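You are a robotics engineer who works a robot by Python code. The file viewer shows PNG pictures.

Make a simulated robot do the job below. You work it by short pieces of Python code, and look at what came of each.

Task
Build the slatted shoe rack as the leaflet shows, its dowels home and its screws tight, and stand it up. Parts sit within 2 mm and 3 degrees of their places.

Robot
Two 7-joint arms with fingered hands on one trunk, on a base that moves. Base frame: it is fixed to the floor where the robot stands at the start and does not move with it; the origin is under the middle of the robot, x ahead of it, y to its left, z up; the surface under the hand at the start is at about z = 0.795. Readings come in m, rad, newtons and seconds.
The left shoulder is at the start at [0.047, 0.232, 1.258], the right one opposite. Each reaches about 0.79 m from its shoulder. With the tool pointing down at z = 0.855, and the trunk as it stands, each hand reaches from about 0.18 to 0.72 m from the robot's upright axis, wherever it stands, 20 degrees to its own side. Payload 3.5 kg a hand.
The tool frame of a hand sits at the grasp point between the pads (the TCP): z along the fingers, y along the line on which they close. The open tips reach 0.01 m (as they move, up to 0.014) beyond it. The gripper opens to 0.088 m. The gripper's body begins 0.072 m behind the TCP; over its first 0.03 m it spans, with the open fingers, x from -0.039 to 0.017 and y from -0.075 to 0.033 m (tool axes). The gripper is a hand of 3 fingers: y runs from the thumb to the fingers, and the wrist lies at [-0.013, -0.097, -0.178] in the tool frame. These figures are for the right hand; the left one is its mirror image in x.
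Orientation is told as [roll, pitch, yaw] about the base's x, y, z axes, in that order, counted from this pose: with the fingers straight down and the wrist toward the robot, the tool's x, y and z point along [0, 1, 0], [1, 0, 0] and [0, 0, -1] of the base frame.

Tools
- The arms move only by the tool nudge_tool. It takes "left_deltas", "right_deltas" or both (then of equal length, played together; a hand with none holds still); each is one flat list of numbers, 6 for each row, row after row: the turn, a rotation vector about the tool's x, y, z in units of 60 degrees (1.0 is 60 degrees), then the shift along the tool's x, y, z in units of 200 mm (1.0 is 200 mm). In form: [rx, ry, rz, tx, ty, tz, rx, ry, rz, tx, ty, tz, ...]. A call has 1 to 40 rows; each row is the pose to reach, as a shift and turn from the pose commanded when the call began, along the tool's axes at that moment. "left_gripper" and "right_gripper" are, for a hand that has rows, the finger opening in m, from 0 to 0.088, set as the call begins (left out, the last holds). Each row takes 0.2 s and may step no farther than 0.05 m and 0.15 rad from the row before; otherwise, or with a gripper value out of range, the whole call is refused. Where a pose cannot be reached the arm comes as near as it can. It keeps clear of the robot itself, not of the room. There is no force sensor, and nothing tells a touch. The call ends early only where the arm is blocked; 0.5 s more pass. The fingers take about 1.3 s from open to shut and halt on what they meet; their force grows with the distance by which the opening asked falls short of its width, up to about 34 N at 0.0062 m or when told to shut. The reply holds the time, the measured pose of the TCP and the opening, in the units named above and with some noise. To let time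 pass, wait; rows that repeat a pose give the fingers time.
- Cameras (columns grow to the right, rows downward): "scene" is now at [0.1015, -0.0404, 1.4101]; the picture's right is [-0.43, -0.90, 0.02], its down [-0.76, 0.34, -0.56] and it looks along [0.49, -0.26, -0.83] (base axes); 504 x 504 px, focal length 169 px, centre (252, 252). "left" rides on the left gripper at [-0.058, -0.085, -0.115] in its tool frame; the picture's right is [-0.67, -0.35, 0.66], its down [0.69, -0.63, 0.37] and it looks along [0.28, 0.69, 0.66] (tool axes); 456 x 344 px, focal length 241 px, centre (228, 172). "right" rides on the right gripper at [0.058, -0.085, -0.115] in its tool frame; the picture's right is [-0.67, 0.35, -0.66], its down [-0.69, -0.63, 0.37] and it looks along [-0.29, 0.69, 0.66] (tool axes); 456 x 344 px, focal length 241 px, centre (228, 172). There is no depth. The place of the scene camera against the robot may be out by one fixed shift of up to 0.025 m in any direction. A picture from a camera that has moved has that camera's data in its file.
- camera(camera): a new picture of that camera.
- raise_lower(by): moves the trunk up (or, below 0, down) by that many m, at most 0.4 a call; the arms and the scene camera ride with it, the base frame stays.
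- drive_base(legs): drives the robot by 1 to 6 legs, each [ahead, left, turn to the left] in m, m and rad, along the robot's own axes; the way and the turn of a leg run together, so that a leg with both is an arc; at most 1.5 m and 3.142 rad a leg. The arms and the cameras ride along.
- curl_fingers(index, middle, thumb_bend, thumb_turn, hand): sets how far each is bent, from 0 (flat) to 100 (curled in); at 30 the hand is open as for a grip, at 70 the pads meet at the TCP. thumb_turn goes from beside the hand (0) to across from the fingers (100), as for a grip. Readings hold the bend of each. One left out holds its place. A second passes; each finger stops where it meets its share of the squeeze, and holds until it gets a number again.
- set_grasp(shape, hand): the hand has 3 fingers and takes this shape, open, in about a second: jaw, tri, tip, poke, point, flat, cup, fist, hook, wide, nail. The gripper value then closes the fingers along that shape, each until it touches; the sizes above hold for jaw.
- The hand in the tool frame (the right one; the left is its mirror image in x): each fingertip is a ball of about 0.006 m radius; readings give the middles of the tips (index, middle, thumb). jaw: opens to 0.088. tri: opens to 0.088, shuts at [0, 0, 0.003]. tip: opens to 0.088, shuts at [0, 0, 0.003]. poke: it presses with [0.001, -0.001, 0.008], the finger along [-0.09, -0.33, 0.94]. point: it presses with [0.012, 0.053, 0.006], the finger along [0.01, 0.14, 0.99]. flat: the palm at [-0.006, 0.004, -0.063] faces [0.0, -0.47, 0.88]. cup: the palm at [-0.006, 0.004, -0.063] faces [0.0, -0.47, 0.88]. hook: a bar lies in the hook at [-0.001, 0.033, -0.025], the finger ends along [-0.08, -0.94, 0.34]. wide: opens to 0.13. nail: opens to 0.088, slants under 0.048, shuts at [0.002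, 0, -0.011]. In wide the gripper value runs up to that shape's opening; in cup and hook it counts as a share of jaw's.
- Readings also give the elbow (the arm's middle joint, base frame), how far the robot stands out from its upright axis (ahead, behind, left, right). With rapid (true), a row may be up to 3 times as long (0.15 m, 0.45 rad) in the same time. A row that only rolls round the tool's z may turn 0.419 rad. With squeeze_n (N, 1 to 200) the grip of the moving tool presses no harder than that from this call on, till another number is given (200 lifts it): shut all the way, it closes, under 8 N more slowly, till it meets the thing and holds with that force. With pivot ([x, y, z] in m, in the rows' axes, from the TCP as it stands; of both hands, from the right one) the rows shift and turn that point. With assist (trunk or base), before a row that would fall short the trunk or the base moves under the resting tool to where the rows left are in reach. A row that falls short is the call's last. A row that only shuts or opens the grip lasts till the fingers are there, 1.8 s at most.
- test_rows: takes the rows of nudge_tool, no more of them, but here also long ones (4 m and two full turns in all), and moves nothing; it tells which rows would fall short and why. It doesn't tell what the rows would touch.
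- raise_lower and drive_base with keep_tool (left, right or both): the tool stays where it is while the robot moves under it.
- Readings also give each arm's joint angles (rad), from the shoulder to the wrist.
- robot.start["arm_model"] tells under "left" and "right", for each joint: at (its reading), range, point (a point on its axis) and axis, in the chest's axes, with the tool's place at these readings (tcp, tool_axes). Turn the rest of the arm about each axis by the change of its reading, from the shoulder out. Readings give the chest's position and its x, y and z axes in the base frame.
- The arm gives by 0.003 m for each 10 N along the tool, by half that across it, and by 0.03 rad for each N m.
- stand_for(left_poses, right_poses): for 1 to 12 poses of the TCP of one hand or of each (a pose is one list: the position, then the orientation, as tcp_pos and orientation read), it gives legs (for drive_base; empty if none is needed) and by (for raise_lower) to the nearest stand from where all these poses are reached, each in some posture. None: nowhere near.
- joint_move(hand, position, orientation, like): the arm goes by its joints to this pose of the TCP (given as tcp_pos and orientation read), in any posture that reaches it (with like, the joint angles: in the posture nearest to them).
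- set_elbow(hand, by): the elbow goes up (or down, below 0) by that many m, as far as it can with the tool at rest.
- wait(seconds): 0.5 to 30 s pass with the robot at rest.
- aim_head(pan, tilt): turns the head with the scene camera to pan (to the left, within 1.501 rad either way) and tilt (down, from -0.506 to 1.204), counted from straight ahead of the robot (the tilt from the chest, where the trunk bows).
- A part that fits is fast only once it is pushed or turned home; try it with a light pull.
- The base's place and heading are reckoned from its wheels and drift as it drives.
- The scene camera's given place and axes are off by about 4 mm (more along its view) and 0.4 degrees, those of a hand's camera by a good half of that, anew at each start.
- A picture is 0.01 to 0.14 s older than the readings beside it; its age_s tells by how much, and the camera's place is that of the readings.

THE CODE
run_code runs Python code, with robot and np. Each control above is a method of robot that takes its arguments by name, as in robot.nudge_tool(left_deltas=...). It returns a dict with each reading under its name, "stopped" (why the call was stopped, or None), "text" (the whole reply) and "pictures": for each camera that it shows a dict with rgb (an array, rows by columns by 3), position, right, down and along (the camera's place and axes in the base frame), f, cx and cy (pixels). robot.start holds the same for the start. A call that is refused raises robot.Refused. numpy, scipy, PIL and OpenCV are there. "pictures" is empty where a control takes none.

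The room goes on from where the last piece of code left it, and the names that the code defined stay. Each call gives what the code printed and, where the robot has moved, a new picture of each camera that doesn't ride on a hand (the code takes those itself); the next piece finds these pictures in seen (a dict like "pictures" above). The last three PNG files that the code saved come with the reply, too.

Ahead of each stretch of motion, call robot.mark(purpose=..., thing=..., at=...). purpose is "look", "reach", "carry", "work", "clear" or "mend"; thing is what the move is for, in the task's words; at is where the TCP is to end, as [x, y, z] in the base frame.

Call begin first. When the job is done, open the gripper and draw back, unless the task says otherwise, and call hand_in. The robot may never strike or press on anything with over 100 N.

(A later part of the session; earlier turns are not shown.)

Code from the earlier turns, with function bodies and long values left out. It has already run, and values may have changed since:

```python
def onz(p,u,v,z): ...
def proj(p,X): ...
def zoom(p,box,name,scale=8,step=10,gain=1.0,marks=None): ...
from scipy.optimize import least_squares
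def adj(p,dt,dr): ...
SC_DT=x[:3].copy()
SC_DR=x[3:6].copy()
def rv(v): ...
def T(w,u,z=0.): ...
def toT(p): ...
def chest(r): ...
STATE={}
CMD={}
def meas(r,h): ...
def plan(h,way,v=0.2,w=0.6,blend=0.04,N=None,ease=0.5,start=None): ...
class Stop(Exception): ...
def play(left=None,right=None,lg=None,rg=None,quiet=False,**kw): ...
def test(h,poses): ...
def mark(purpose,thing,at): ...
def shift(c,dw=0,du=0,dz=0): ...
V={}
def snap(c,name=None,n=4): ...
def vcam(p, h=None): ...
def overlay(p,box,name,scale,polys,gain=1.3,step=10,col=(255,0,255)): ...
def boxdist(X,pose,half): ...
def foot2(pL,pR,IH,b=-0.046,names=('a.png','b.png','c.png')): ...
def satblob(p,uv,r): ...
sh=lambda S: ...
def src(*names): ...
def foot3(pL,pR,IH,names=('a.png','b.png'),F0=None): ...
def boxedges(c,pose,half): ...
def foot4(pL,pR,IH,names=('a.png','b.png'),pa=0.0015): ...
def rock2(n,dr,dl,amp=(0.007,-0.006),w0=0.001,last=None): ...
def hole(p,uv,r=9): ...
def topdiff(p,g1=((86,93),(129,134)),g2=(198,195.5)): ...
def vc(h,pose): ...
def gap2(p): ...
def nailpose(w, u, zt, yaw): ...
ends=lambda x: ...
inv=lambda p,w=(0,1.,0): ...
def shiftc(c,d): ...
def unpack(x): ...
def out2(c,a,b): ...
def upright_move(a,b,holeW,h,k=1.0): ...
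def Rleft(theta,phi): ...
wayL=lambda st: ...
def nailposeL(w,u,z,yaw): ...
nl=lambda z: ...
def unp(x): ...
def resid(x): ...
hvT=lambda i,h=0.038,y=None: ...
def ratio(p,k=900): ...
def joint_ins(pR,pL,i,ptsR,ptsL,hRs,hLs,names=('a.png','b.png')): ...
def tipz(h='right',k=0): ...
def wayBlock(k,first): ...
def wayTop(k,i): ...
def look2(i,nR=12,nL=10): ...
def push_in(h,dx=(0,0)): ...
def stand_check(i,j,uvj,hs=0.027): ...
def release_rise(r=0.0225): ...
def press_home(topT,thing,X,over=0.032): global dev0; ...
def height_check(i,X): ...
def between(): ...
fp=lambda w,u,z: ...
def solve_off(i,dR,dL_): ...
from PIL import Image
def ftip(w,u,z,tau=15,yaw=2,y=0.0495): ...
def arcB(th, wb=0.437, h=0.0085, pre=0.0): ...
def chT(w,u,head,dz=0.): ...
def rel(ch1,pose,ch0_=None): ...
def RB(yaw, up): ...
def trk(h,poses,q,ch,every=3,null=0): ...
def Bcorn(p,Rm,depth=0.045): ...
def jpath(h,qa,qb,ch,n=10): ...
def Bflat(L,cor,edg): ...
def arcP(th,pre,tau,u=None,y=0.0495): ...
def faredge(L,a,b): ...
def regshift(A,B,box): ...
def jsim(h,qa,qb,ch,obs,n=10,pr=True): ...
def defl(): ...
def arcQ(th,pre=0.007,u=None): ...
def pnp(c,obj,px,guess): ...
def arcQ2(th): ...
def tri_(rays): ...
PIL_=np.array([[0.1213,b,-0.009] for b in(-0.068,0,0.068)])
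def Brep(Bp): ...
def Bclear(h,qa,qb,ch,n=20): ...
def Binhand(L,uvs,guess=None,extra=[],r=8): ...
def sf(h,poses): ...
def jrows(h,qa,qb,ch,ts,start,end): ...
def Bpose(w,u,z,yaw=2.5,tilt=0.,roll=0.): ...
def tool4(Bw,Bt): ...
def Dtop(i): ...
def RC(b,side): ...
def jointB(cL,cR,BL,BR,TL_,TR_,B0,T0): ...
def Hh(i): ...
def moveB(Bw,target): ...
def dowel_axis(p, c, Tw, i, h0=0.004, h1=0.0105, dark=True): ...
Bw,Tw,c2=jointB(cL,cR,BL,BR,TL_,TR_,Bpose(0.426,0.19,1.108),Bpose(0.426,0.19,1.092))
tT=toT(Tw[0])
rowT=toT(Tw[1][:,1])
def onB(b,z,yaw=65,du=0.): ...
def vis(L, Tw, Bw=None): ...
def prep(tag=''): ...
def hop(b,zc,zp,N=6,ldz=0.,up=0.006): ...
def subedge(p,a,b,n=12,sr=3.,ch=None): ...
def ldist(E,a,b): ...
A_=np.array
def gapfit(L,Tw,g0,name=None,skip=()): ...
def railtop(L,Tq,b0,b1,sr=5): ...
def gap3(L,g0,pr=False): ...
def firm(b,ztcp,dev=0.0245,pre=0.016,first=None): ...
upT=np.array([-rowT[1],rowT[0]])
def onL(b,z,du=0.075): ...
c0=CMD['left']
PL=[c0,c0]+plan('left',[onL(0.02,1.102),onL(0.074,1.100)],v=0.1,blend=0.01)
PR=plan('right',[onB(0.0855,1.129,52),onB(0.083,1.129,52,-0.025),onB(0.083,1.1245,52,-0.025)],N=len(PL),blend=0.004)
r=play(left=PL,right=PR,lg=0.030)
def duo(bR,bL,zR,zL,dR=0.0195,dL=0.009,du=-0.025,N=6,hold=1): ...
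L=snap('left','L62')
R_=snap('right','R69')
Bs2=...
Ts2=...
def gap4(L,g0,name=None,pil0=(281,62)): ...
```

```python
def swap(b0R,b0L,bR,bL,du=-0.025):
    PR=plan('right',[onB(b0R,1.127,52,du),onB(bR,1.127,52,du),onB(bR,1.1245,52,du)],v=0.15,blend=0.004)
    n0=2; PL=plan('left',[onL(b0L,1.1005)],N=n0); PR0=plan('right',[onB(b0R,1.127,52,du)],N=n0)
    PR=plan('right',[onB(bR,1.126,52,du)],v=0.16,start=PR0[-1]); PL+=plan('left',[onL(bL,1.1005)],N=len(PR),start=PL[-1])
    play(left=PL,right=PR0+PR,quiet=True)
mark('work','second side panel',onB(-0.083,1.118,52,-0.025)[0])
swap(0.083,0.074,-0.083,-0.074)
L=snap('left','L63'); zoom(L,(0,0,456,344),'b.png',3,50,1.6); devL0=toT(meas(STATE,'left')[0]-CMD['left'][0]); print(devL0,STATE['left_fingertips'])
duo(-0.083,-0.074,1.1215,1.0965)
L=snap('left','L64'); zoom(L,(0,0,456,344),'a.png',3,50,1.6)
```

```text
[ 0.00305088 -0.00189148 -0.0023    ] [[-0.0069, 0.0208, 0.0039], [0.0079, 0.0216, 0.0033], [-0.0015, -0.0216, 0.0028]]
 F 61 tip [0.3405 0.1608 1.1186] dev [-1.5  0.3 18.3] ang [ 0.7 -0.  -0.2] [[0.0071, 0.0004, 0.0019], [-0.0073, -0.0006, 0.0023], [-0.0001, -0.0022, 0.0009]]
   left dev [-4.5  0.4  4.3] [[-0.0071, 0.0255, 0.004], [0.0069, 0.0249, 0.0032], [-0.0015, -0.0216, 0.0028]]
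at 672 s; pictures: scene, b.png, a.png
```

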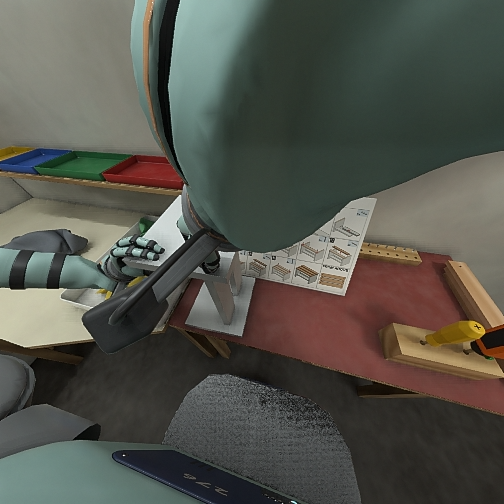

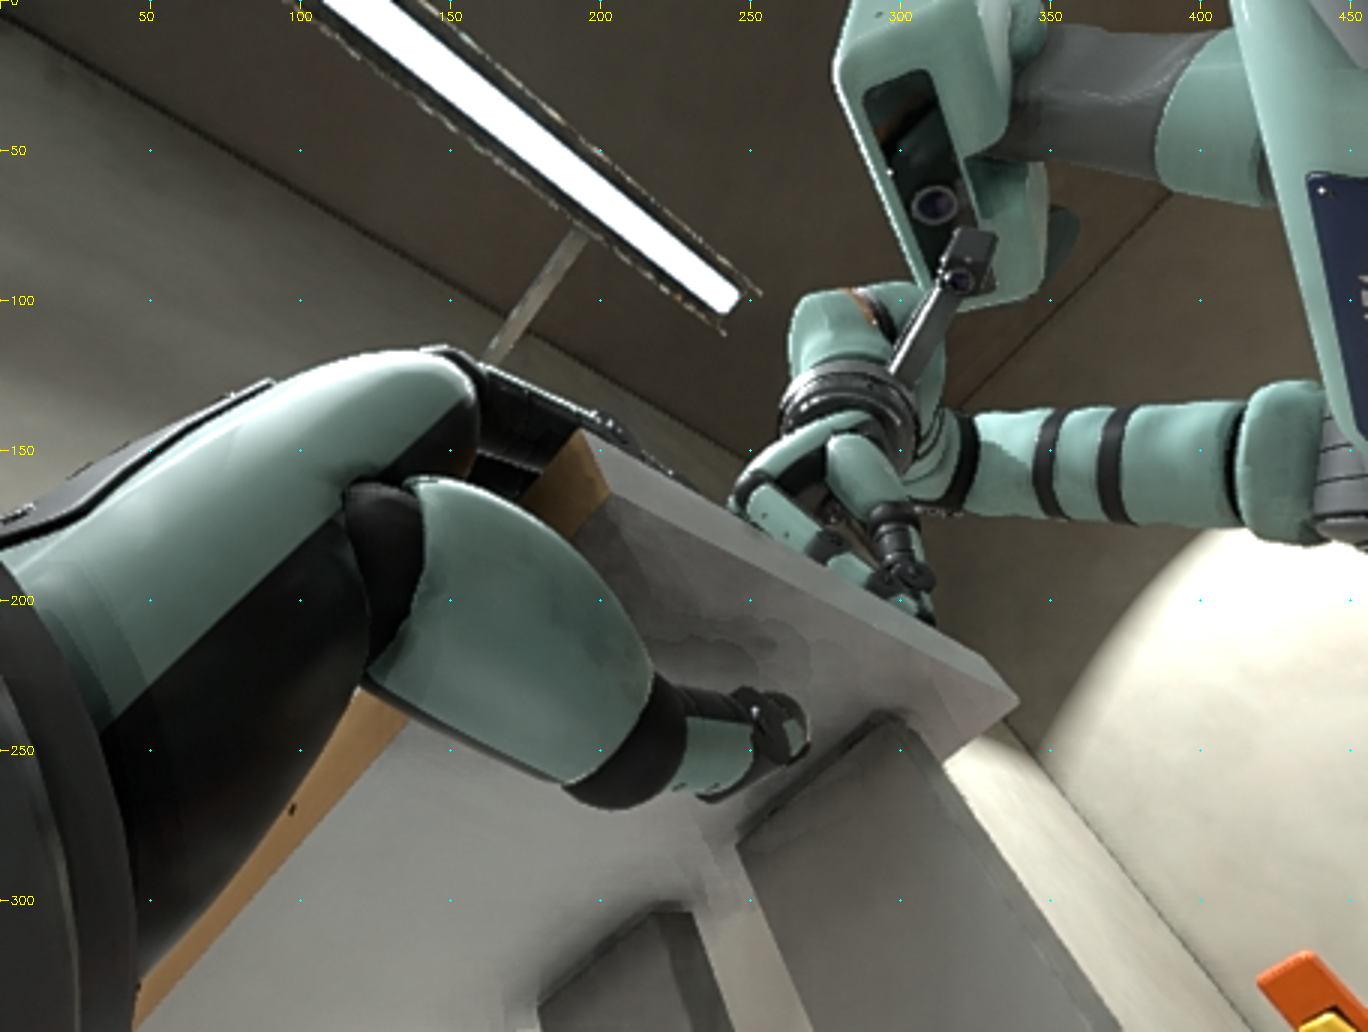

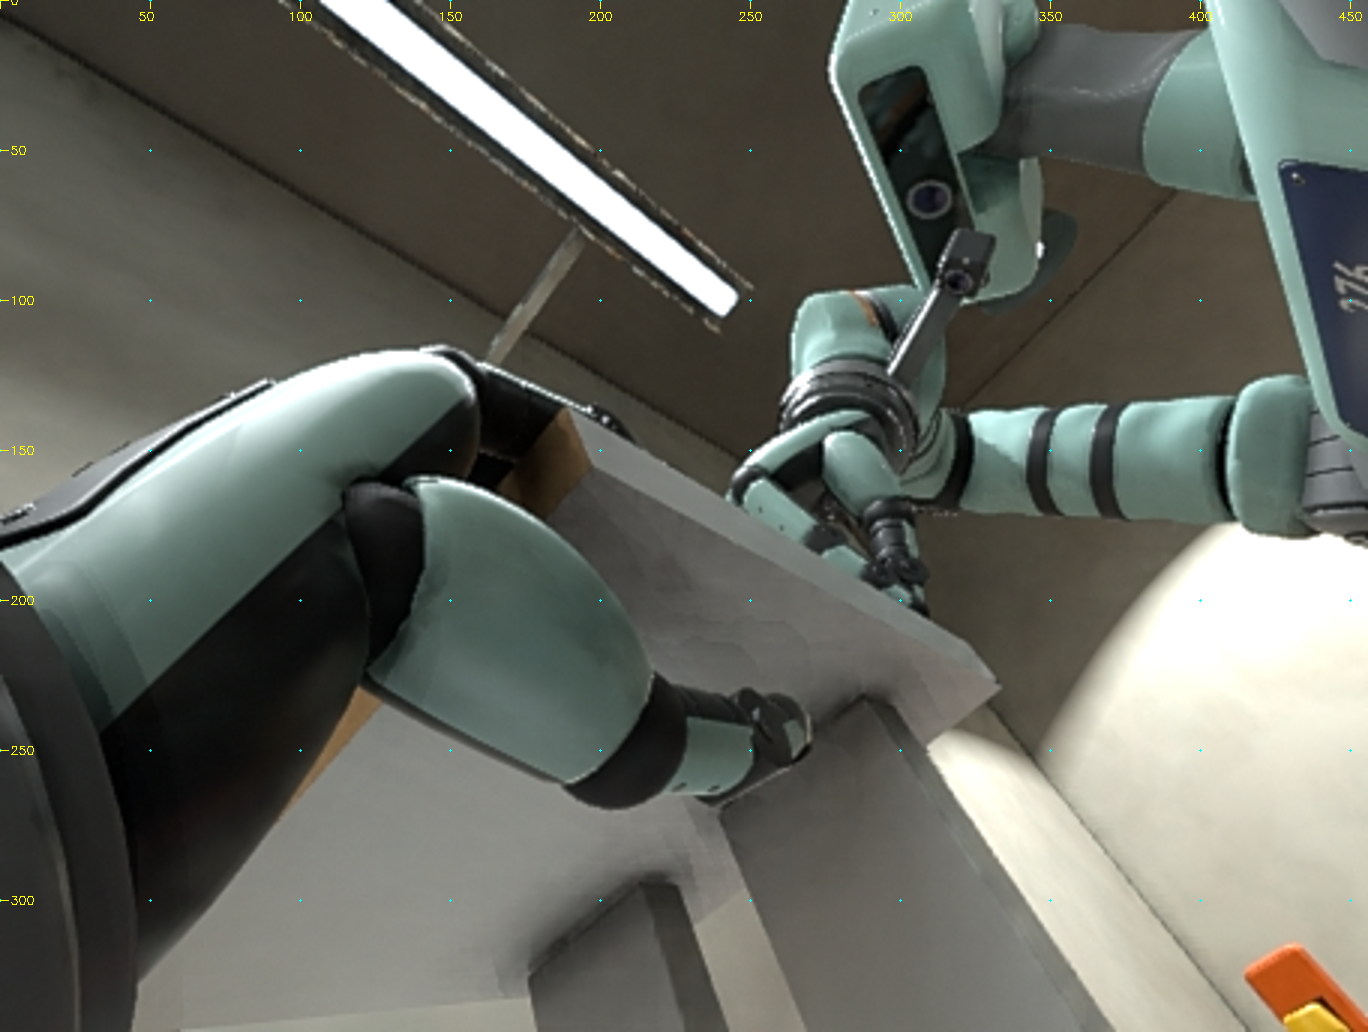

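```python
a=zoom(V['L63'],(170,200,345,344),None,4,200,2.2); b=zoom(V['L64'],(165,195,340,339),None,4,200,2.2)
Image.fromarray(np.hstack([a,b])).save('a.png')
a=zoom(V['L63'],(260,215,345,275),None,8,10,2.4); b=zoom(V['L64'],(255,210,340,270),None,8,10,2.4)
Image.fromarray(np.hstack([a,b])).save('b.png')
```

```text
at 672 s; pictures: a.png, b.png
```

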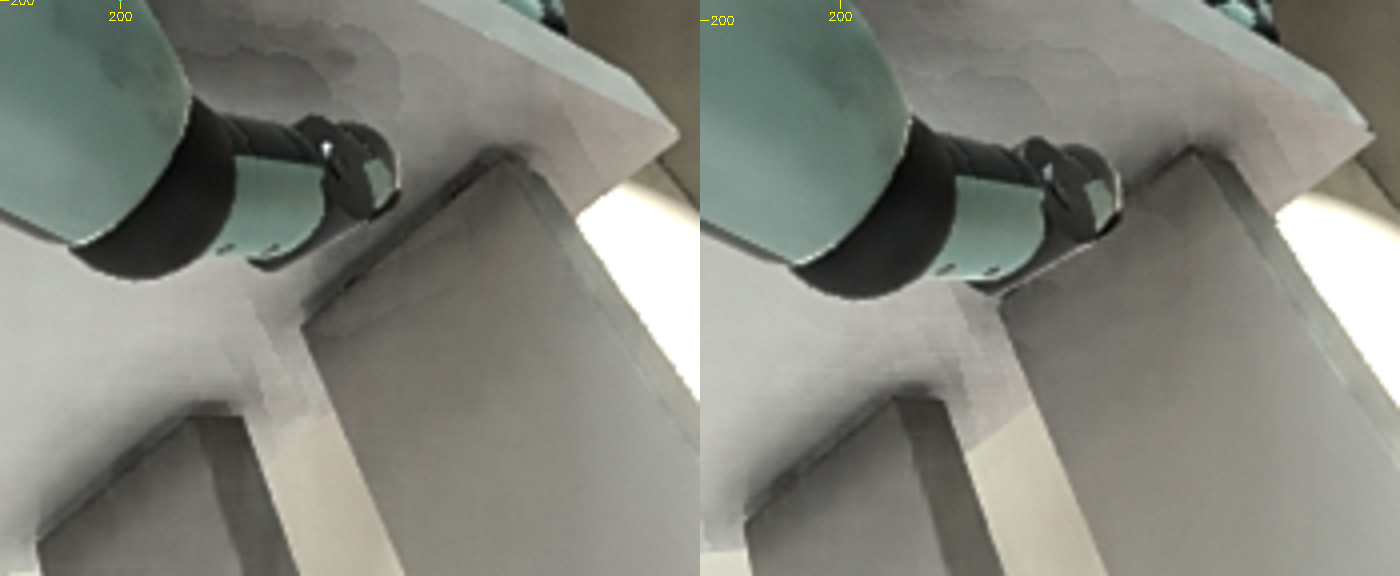

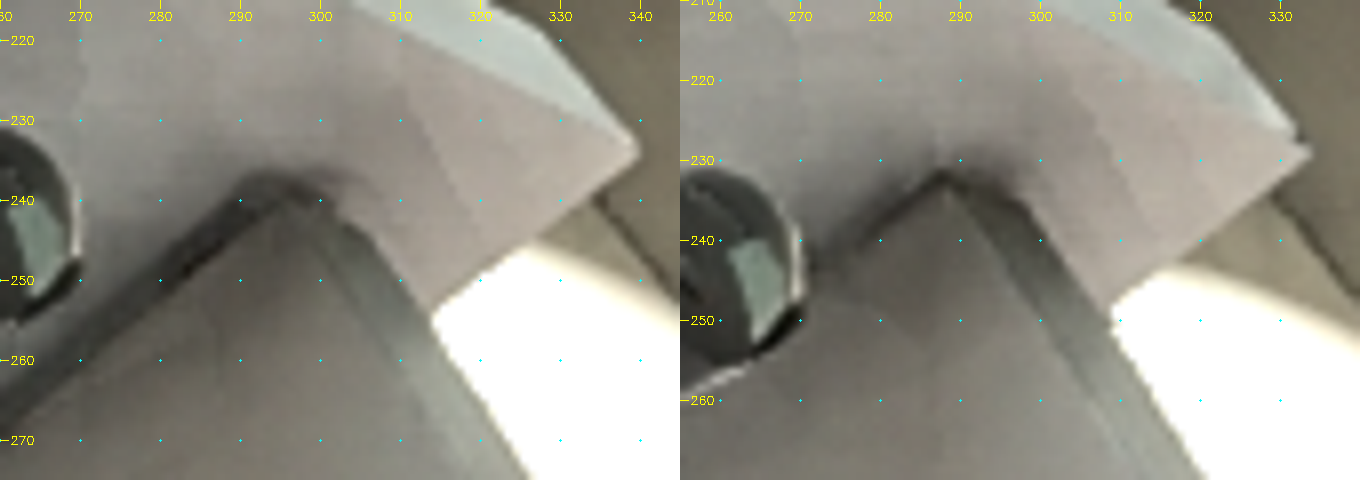

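```python
try: play(left=[shift(CMD['left'],dz=-0.0015)]*2,right=[shift(CMD['right'],dz=-0.0008)]*2,quiet=True)
except Stop as e: print(e)
prep('near'); L=snap('left','L65'); a=zoom(L,(165,195,340,339),None,4,200,2.2)
mark('work','second side panel',onB(0.083,1.118,52,-0.025)[0])
swap(-0.083,-0.074,0.084,0.076)
L=snap('left','L66'); b=zoom(L,(280,90,455,265),None,4,200,2.2); devL0=toT(meas(STATE,'left')[0]-CMD['left'][0]); print(devL0)
duo(0.084,0.076,1.1205,1.0955)
L=snap('left','L67'); c_=zoom(L,(275,85,450,260),None,4,200,2.2)
Image.fromarray(a).save('a.png'); Image.fromarray(np.hstack([b,c_])).save('b.png')
gap4(V['L66'],0.0015); gap4(L,0.001,None,(277,57))
```

```text
near F 63 tip [0.3401 0.1609 1.1184] dev [-1.9  0.4 18.9] ang [ 0.7 -0.2 -0.2] [[0.0071, 0.0004, 0.0019], [-0.0073, -0.0006, 0.0023], [-0.0001, -0.0022, 0.0009]]
   left dev [-4.8 -0.1  6.3] [[-0.0074, 0.0231, 0.0032], [0.0077, 0.0243, 0.0046], [-0.0015, -0.0216, 0.0028]]
[ 0.00036413 -0.00070935 -0.0012    ]
 F 64 tip [0.5086 0.1668 1.1184] dev [-0.4  0.1 19.3] ang [ 0.8 -0.5  0.1] [[0.0064, -0.0002, 0.0029], [-0.0069, -0.0002, 0.0018], [-0.0001, -0.0022, 0.0009]]
   left dev [ 1.3 -0.1  3.5] [[-0.0077, 0.0259, 0.0036], [0.0068, 0.0248, 0.0042], [-0.0015, -0.0216, 0.0028]]
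gap [1.85 5.25 1.8  1.8 ] B [0.4242 0.1924 1.0926] tilt [ 0.37 -0.29] rms 6.17 [7, 6, 10, 10, 0, 1, 0]
gap [-2.2   4.05 -2.8  -3.05] B [0.4238 0.1947 1.0868] tilt [1.08 0.71] rms 6.55 [6, 6, 10, 10, 0, 1, 0]
at 677 s; pictures: scene, a.png, b.png
```

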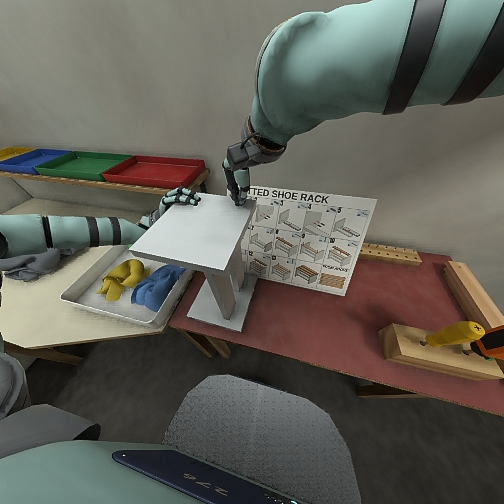

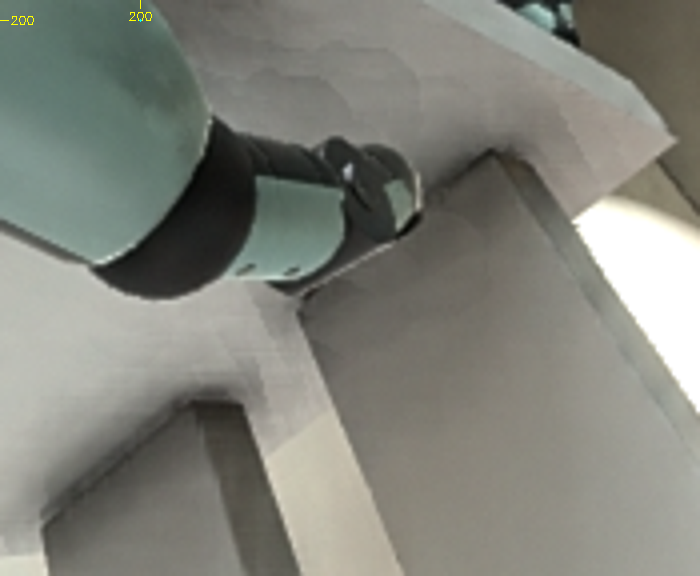

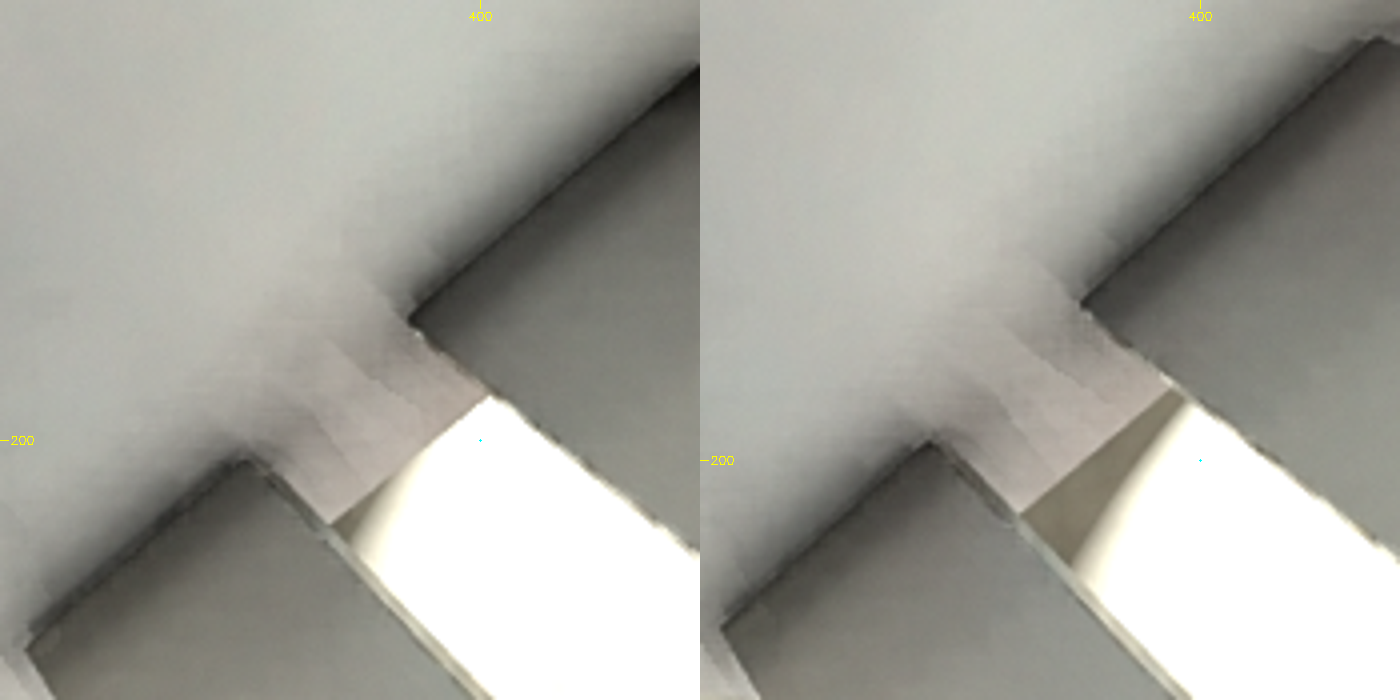

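```python
S=snap('scene','S18',6); Sa=adj(S,SC_DT,SC_DR); zoom(S,(115,170,285,345),'a.png',6,10,1.1)
zoom(L,(265,80,456,260),'b.png',6,10,2.2)
R_=snap('right','R70'); zoom(R_,(0,0,456,344),'c.png',2,50,1.0)
```

```text
at 677 s; pictures: a.png, b.png, c.png
```

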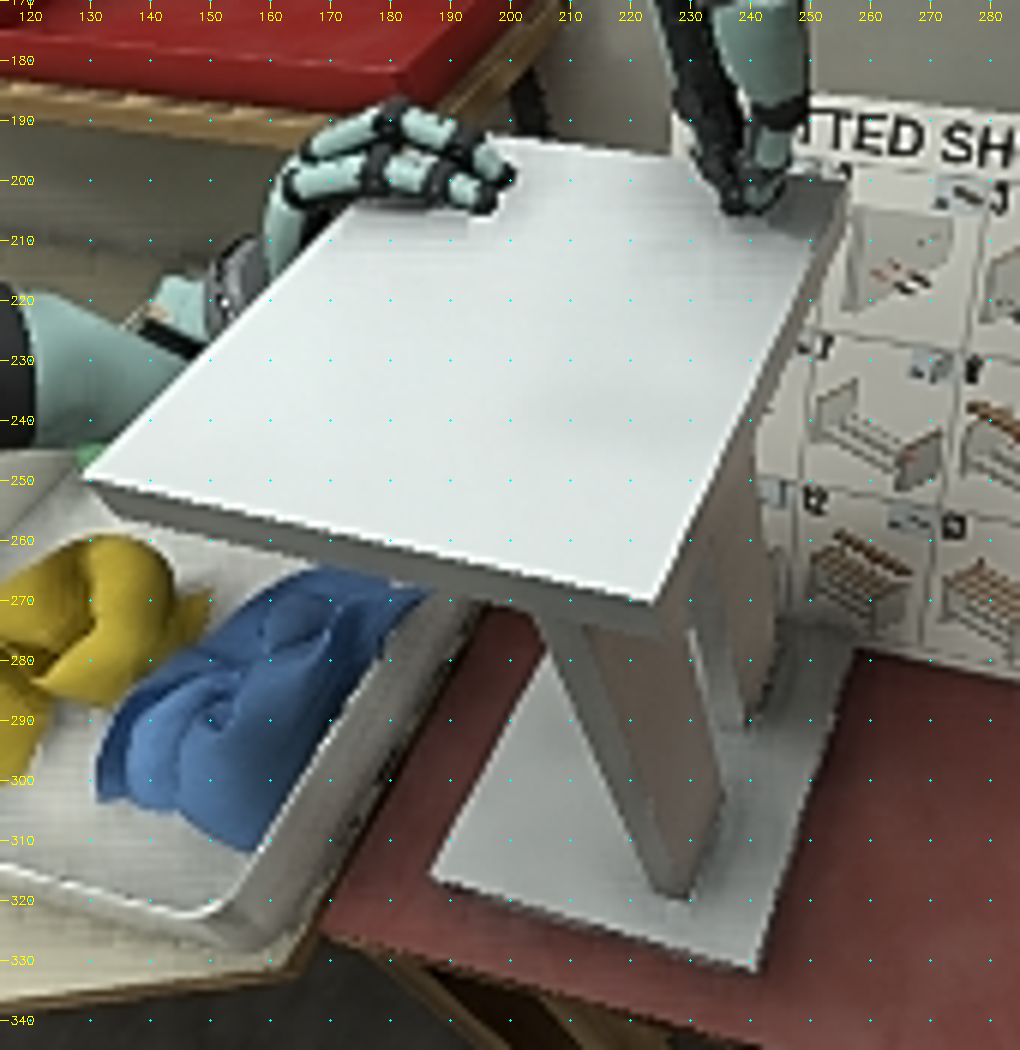

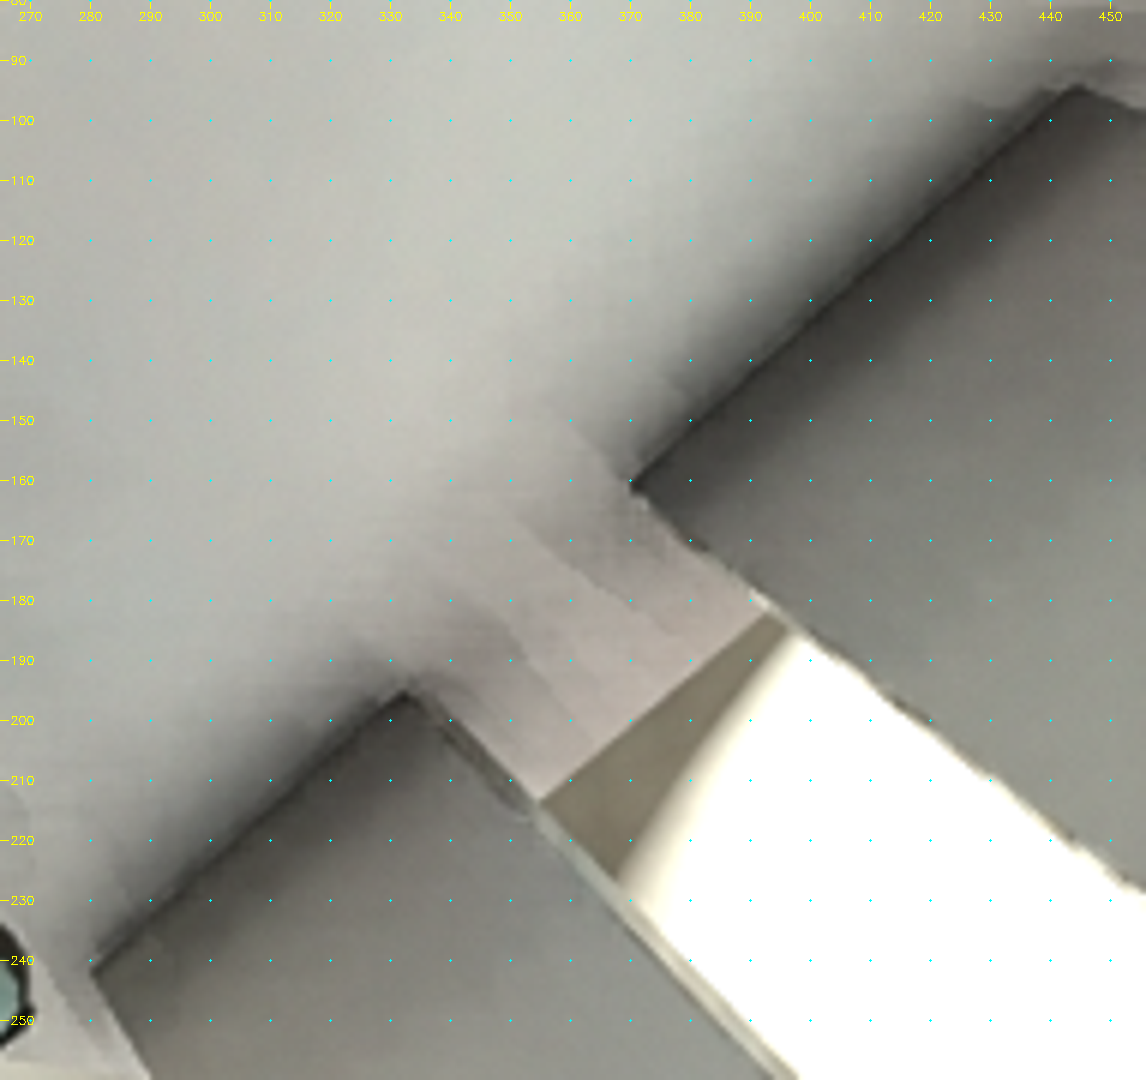

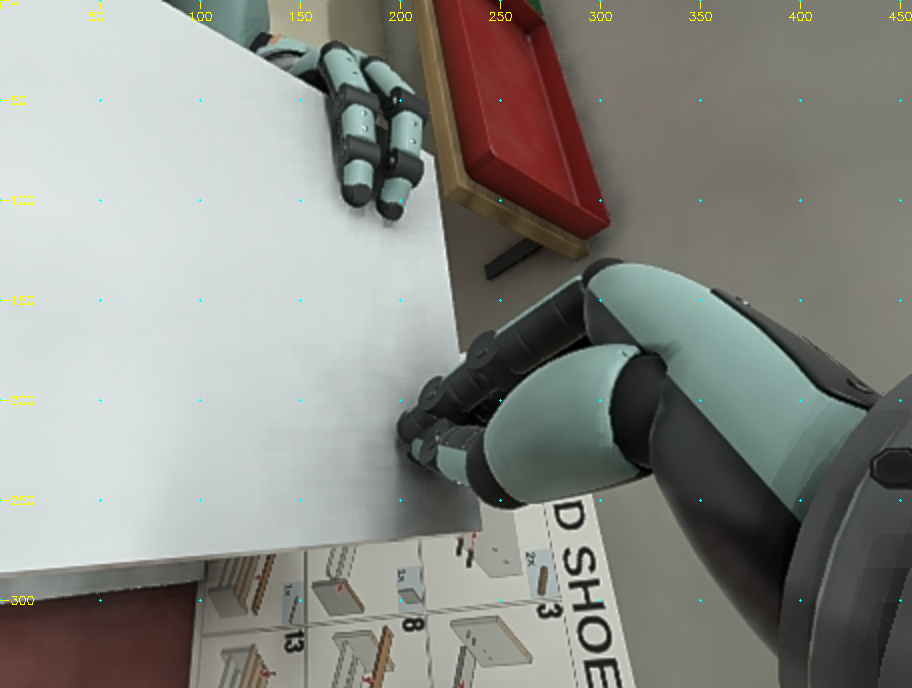

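```python
for nm,uv,z in [('A near-left',(186.3,315.8),0.8135),('A near-right',(241,331.5),0.8135),('A far-right',(257.7,278),0.8135),('B near-left',(128.5,249.5),1.1105),('B near-right',(224.3,270.5),1.1105),('B far-right',(255.8,200.5),1.1105)]: print(nm,toT(onz(Sa,*uv,z)).round(4))
print('leaflet shift px',regshift(V['S17'],S,(290,225,370,290)),'ref block',regshift(V['S17'],S,(375,240,425,265)),'ref shelf',regshift(V['S17'],S,(110,150,205,180)))
cR=vcam(R_)
for uv in [(241,265.5),(216.5,77),(2,286)]: print(toT(onz(cR,*uv,1.1105)).round(4))
Tw_old=Tw
Tw=Bpose(0.4365,0.1885,1.092,-1.3)
Ts2=[(A_([0.009,0.075,0.006]),A_([0.009,0.075,0.07])),(A_([-0.009,0.017,0.02]),A_([-0.009,0.017,0.06])),(A_([0.009,-0.017,0.02]),A_([0.009,-0.017,0.04]))]
Bs2[0]=(A_([-0.0487,-0.008,0]),A_([-0.0487,0.014,0]))
zoom(L,(0,0,456,344),'b.png',3,50,1.5)
cL=vcam(L); px=np.array([(280.3,242),(332.5,195.7),(370,161),(444.5,94)]); obj=np.array([RC(0.075,1),RC(0.017,1),RC(-0.017,1),RC(-0.075,1)])
print(proj(cL,Tw[0]+obj@Tw[1].T).round(1),proj(cL,Tw[0]+Tw[1]@PIL_[1]))
```

```text
A near-left [0.3476 0.3201 0.8135]
A near-right [0.3414 0.1479 0.8135]
A far-right [0.5224 0.1392 0.8135]
B near-left [0.3464 0.3197 1.1105]
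B near-right [0.3396 0.1476 1.1105]
B far-right [0.53   0.1426 1.1105]
leaflet shift px [-0.55  0.64] ref block [-1.57  1.2 ] ref shelf [1.38 2.24]
[0.5334 0.1387 1.1105]
[0.5399 0.3118 1.1105]
[0.4116 0.1429 1.1105]
[[283.9 238.5]
 [338.1 190.8]
 [375.4 158. ]
 [451.7  90.9]] [254.33393567  84.49695236]
at 677 s; pictures: b.png
```

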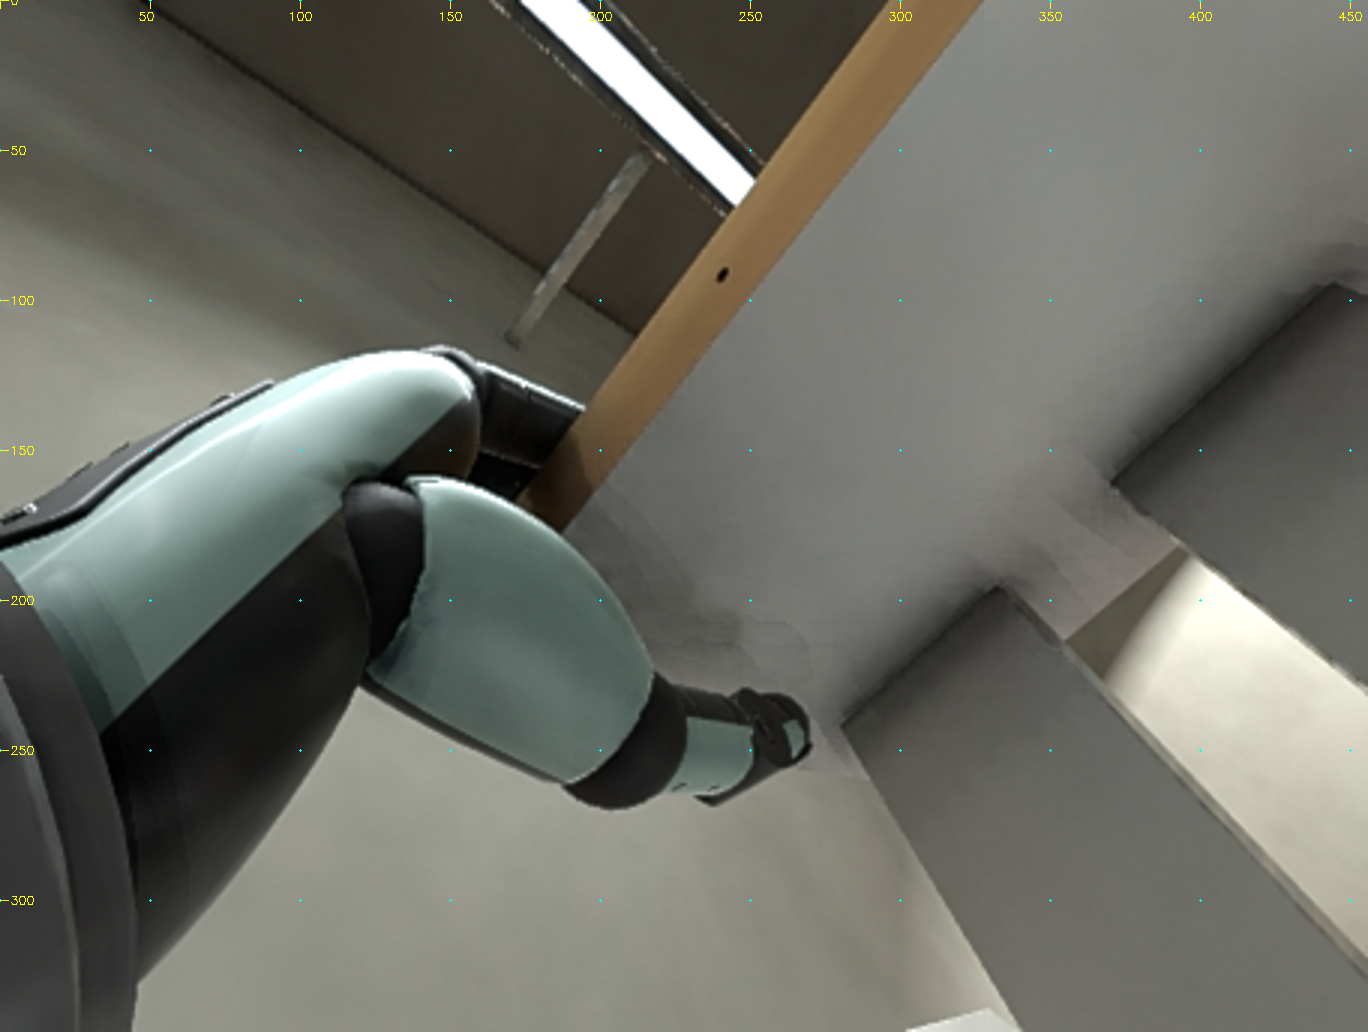

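```python
Tw=Bpose(0.4415,0.1895,1.0925,-2.2)
print(proj(cL,Tw[0]+obj@Tw[1].T).round(1),proj(cL,Tw[0]+Tw[1]@PIL_[1]))
gap4(L,0.0003,'a.png',(240.7,91.7))
c=cL
for bb in((-0.070,-0.050),(-0.040,-0.022),(0.022,0.04),(0.052,0.072)):
    h_,hs,pr=railtop(L,Tw,*bb); print(bb,np.round(pr[::10],0).astype(int).tolist())
S17a=adj(V['S17'],SC_DT,SC_DR)
zoom(S,(215,170,400,310),'b.png',6,10,1.1)
```

```text
[[279.4 241.8]
 [332.  194.7]
 [368.4 162.1]
 [443.   95.3]] [242.61262518  94.97589356]
gap [1.9  2.05 1.95 2.25] B [0.4411 0.1914 1.0925] tilt [0.81 1.99] rms 1.12 [10, 8, 9, 10, 10, 10, 10]
(-0.07, -0.05) [47, 45, 43, 41, 39, 37, 33, 30, 29, 26, 20, 21, 23, 25, 26, 27, 27, 28, 28, 29, 30]
(-0.04, -0.022) [53, 51, 49, 47, 45, 42, 38, 35, 34, 31, 24, 22, 25, 27, 28, 29, 30, 30, 30, 31, 31]
(0.022, 0.04) [51, 50, 48, 46, 44, 41, 38, 34, 32, 30, 26, 23, 24, 26, 28, 29, 30, 31, 32, 32, 32]
(0.052, 0.072) [52, 50, 49, 48, 46, 44, 41, 37, 35, 34, 31, 27, 26, 28, 31, 33, 34, 35, 36, 36, 36]
at 677 s; pictures: a.png, b.png
```

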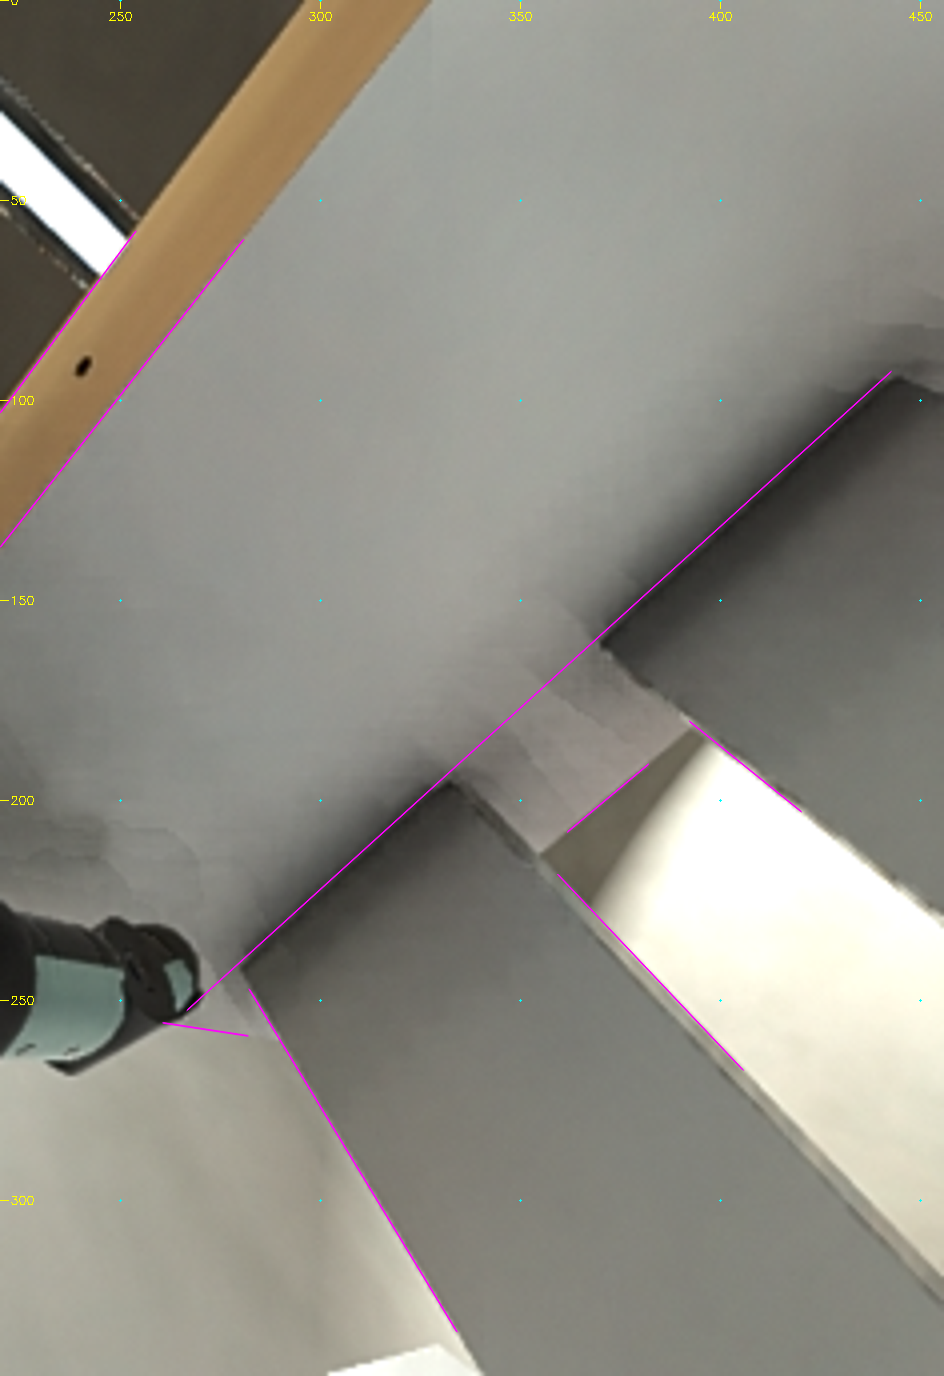

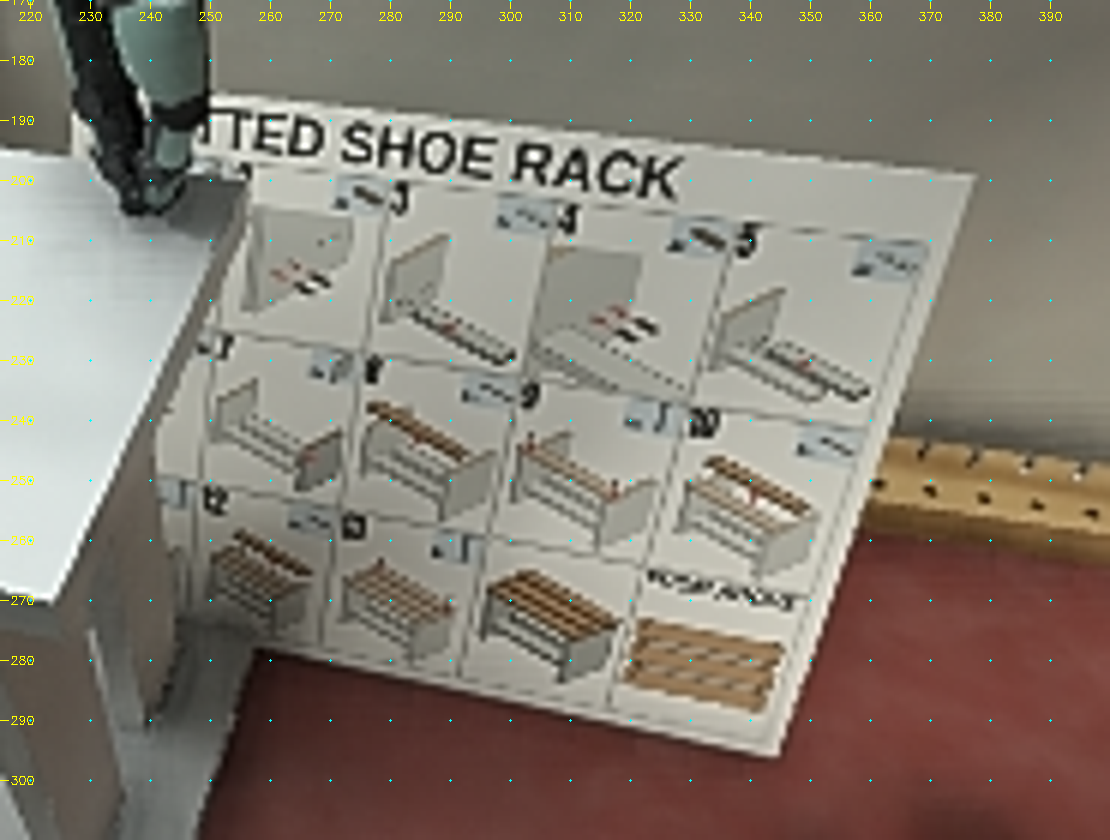

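```python
tT=np.array([0.4405,0.1895,1.0925]); yawT=-2.2; rowT=np.array([np.cos(np.radians(yawT)),np.sin(np.radians(yawT)),0]); upT=np.array([-rowT[1],rowT[0]])
def onL(b,z,du=0.075,up=90): return (T(tT[0]+b*rowT[0]+du*upT[0],tT[1]+b*rowT[1]+du*upT[1],z),RB(-90+yawT,up))
wp=(T(0.485,0.05,1.037),RB(68,36)); cc=vc('right',wp); print(toT(cc['position']).round(4),[proj(cc,T(w,0.18,1.092)).round(0).tolist() for w in(0.365,0.42,0.46,0.515)])
wp=(T(0.47,0.03,1.062),RB(62,43)); cc=vc('right',wp); print(toT(cc['position']).round(4),[proj(cc,T(w,0.18,1.092)).round(0).tolist() for w in(0.365,0.42,0.46,0.515)])
cR0=CMD['right']; cL0=CMD['left']
a=shift(cR0,dz=0.03); PR=plan('right',[a],N=4)
PR+=plan('right',[(T(0.49,0.10,1.16),RB(54,12)),(T(0.48,0.045,1.12),RB(59,30)),wp],v=0.16,start=a,blend=0.03)
test('right',PR); q=trk('right',PR,np.array(STATE['right_joint angles']),chest(STATE),2,0)
```

```text
[ 0.3776 -0.0554  1.0815] [[115.0, -21.0], [171.0, 45.0], [201.0, 80.0], [234.0, 118.0]]
[ 0.3501 -0.0675  1.0893] [[86.0, 17.0], [140.0, 73.0], [168.0, 103.0], [199.0, 136.0]]
every row is in reach
right fingertips at the last pose, as now bent (base frame): [[0.455, -0.103, 1.059], [0.464, -0.113, 1.06], [0.458, -0.11, 1.06]]
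   0 [0.509 0.168 1.105] e0.000 [ 2.25  0.64 -1.61  1.67  2.02 -0.95  0.9 ] m0.71 elb [ 0.38 -0.19  1.32] wr [0.46 0.08 1.28]
   2 [0.509 0.168 1.127] e0.000 [ 2.28  0.65 -1.58  1.64  2.09 -1.    0.87] m0.69 elb [ 0.38 -0.19  1.33] wr [0.46 0.08 1.31]
   4 [0.508 0.163 1.133] e0.000 [ 2.28  0.68 -1.58  1.66  2.08 -0.99  0.87] m0.68 elb [ 0.37 -0.2   1.33] wr [0.46 0.08 1.31]
   6 [0.497 0.123 1.15 ] e0.000 [ 2.28  0.88 -1.56  1.88  1.94 -0.87  0.91] m0.63 elb [ 0.36 -0.26  1.34] wr [0.43 0.02 1.31]
   8 [0.485 0.075 1.142] e0.000 [ 2.16  1.14 -1.55  2.16  1.55 -0.63  1.  ] m0.35 elb [ 0.33 -0.33  1.31] wr [ 0.41 -0.06  1.28]
   10 [0.478 0.043 1.107] e0.000 [ 1.82  1.31 -1.43  2.35  0.93 -0.44  1.22] m0.17 elb [ 0.32 -0.39  1.25] wr [ 0.4  -0.12  1.2 ]
   12 [0.471 0.031 1.067] e0.000 [ 1.35  1.31 -1.17  2.4   0.43 -0.37  1.36] m0.11 elb [ 0.31 -0.42  1.16] wr [ 0.39 -0.14  1.14]
   13 [0.47  0.03  1.062] e0.000 [ 1.28  1.31 -1.13  2.4   0.37 -0.35  1.36] m0.11 elb [ 0.31 -0.42  1.15] wr [ 0.39 -0.15  1.13]
at 677 s; pictures: scene
```

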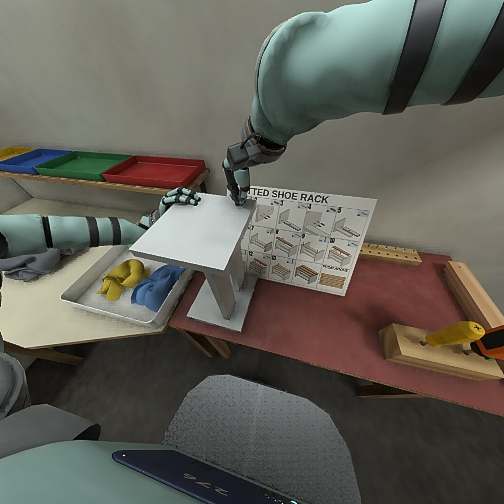

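```python
a=shift(cR0,dz=0.03); PR=plan('right',[a],N=4)+[a]
PR+=plan('right',[(T(0.49,0.10,1.16),RB(54,12)),(T(0.48,0.045,1.12),RB(59,30)),wp],v=0.16,start=a,blend=0.03)
aL=(np.r_[cL0[0][:2],1.1015],cL0[1]); PL=plan('left',[aL],N=3)+[aL]*3; PL+=plan('left',[onL(0,1.1015,0.068)],N=len(PR)-6,start=aL)
mark('look','second side panel',wp[0])
r=play(left=PL,right=PR)
R_=snap('right','R71',8); zoom(R_,(60,0,260,170),'a.png',7,10,1.3)
L=snap('left','L68'); zoom(L,(0,0,456,344),'b.png',3,50,1.5)
```

```text
left t=681.2 T [0.4465 0.2567 1.0996] rpy [-40.9 -89.8 -51. ] dev mm [ 3.4 -0.8 -1.9] deg [0.12 0.1  0.4 ] grip 0.0285 elb [0.26 0.57 1.16] q [ 1.18  1.52 -1.51  1.93  0.24  1.76  0.18] 
right t=681.2 T [0.4689 0.0295 1.0615] rpy [  0.1 -42.6  62.1] dev mm [-1.1 -0.5 -0.5] deg [-0.31  0.21  0.13] grip 0.0001 elb [ 0.31 -0.42  1.15] q [ 1.29  1.3  -1.12  2.42  0.42 -0.37  1.34]
at 681 s; pictures: scene, a.png, b.png
```

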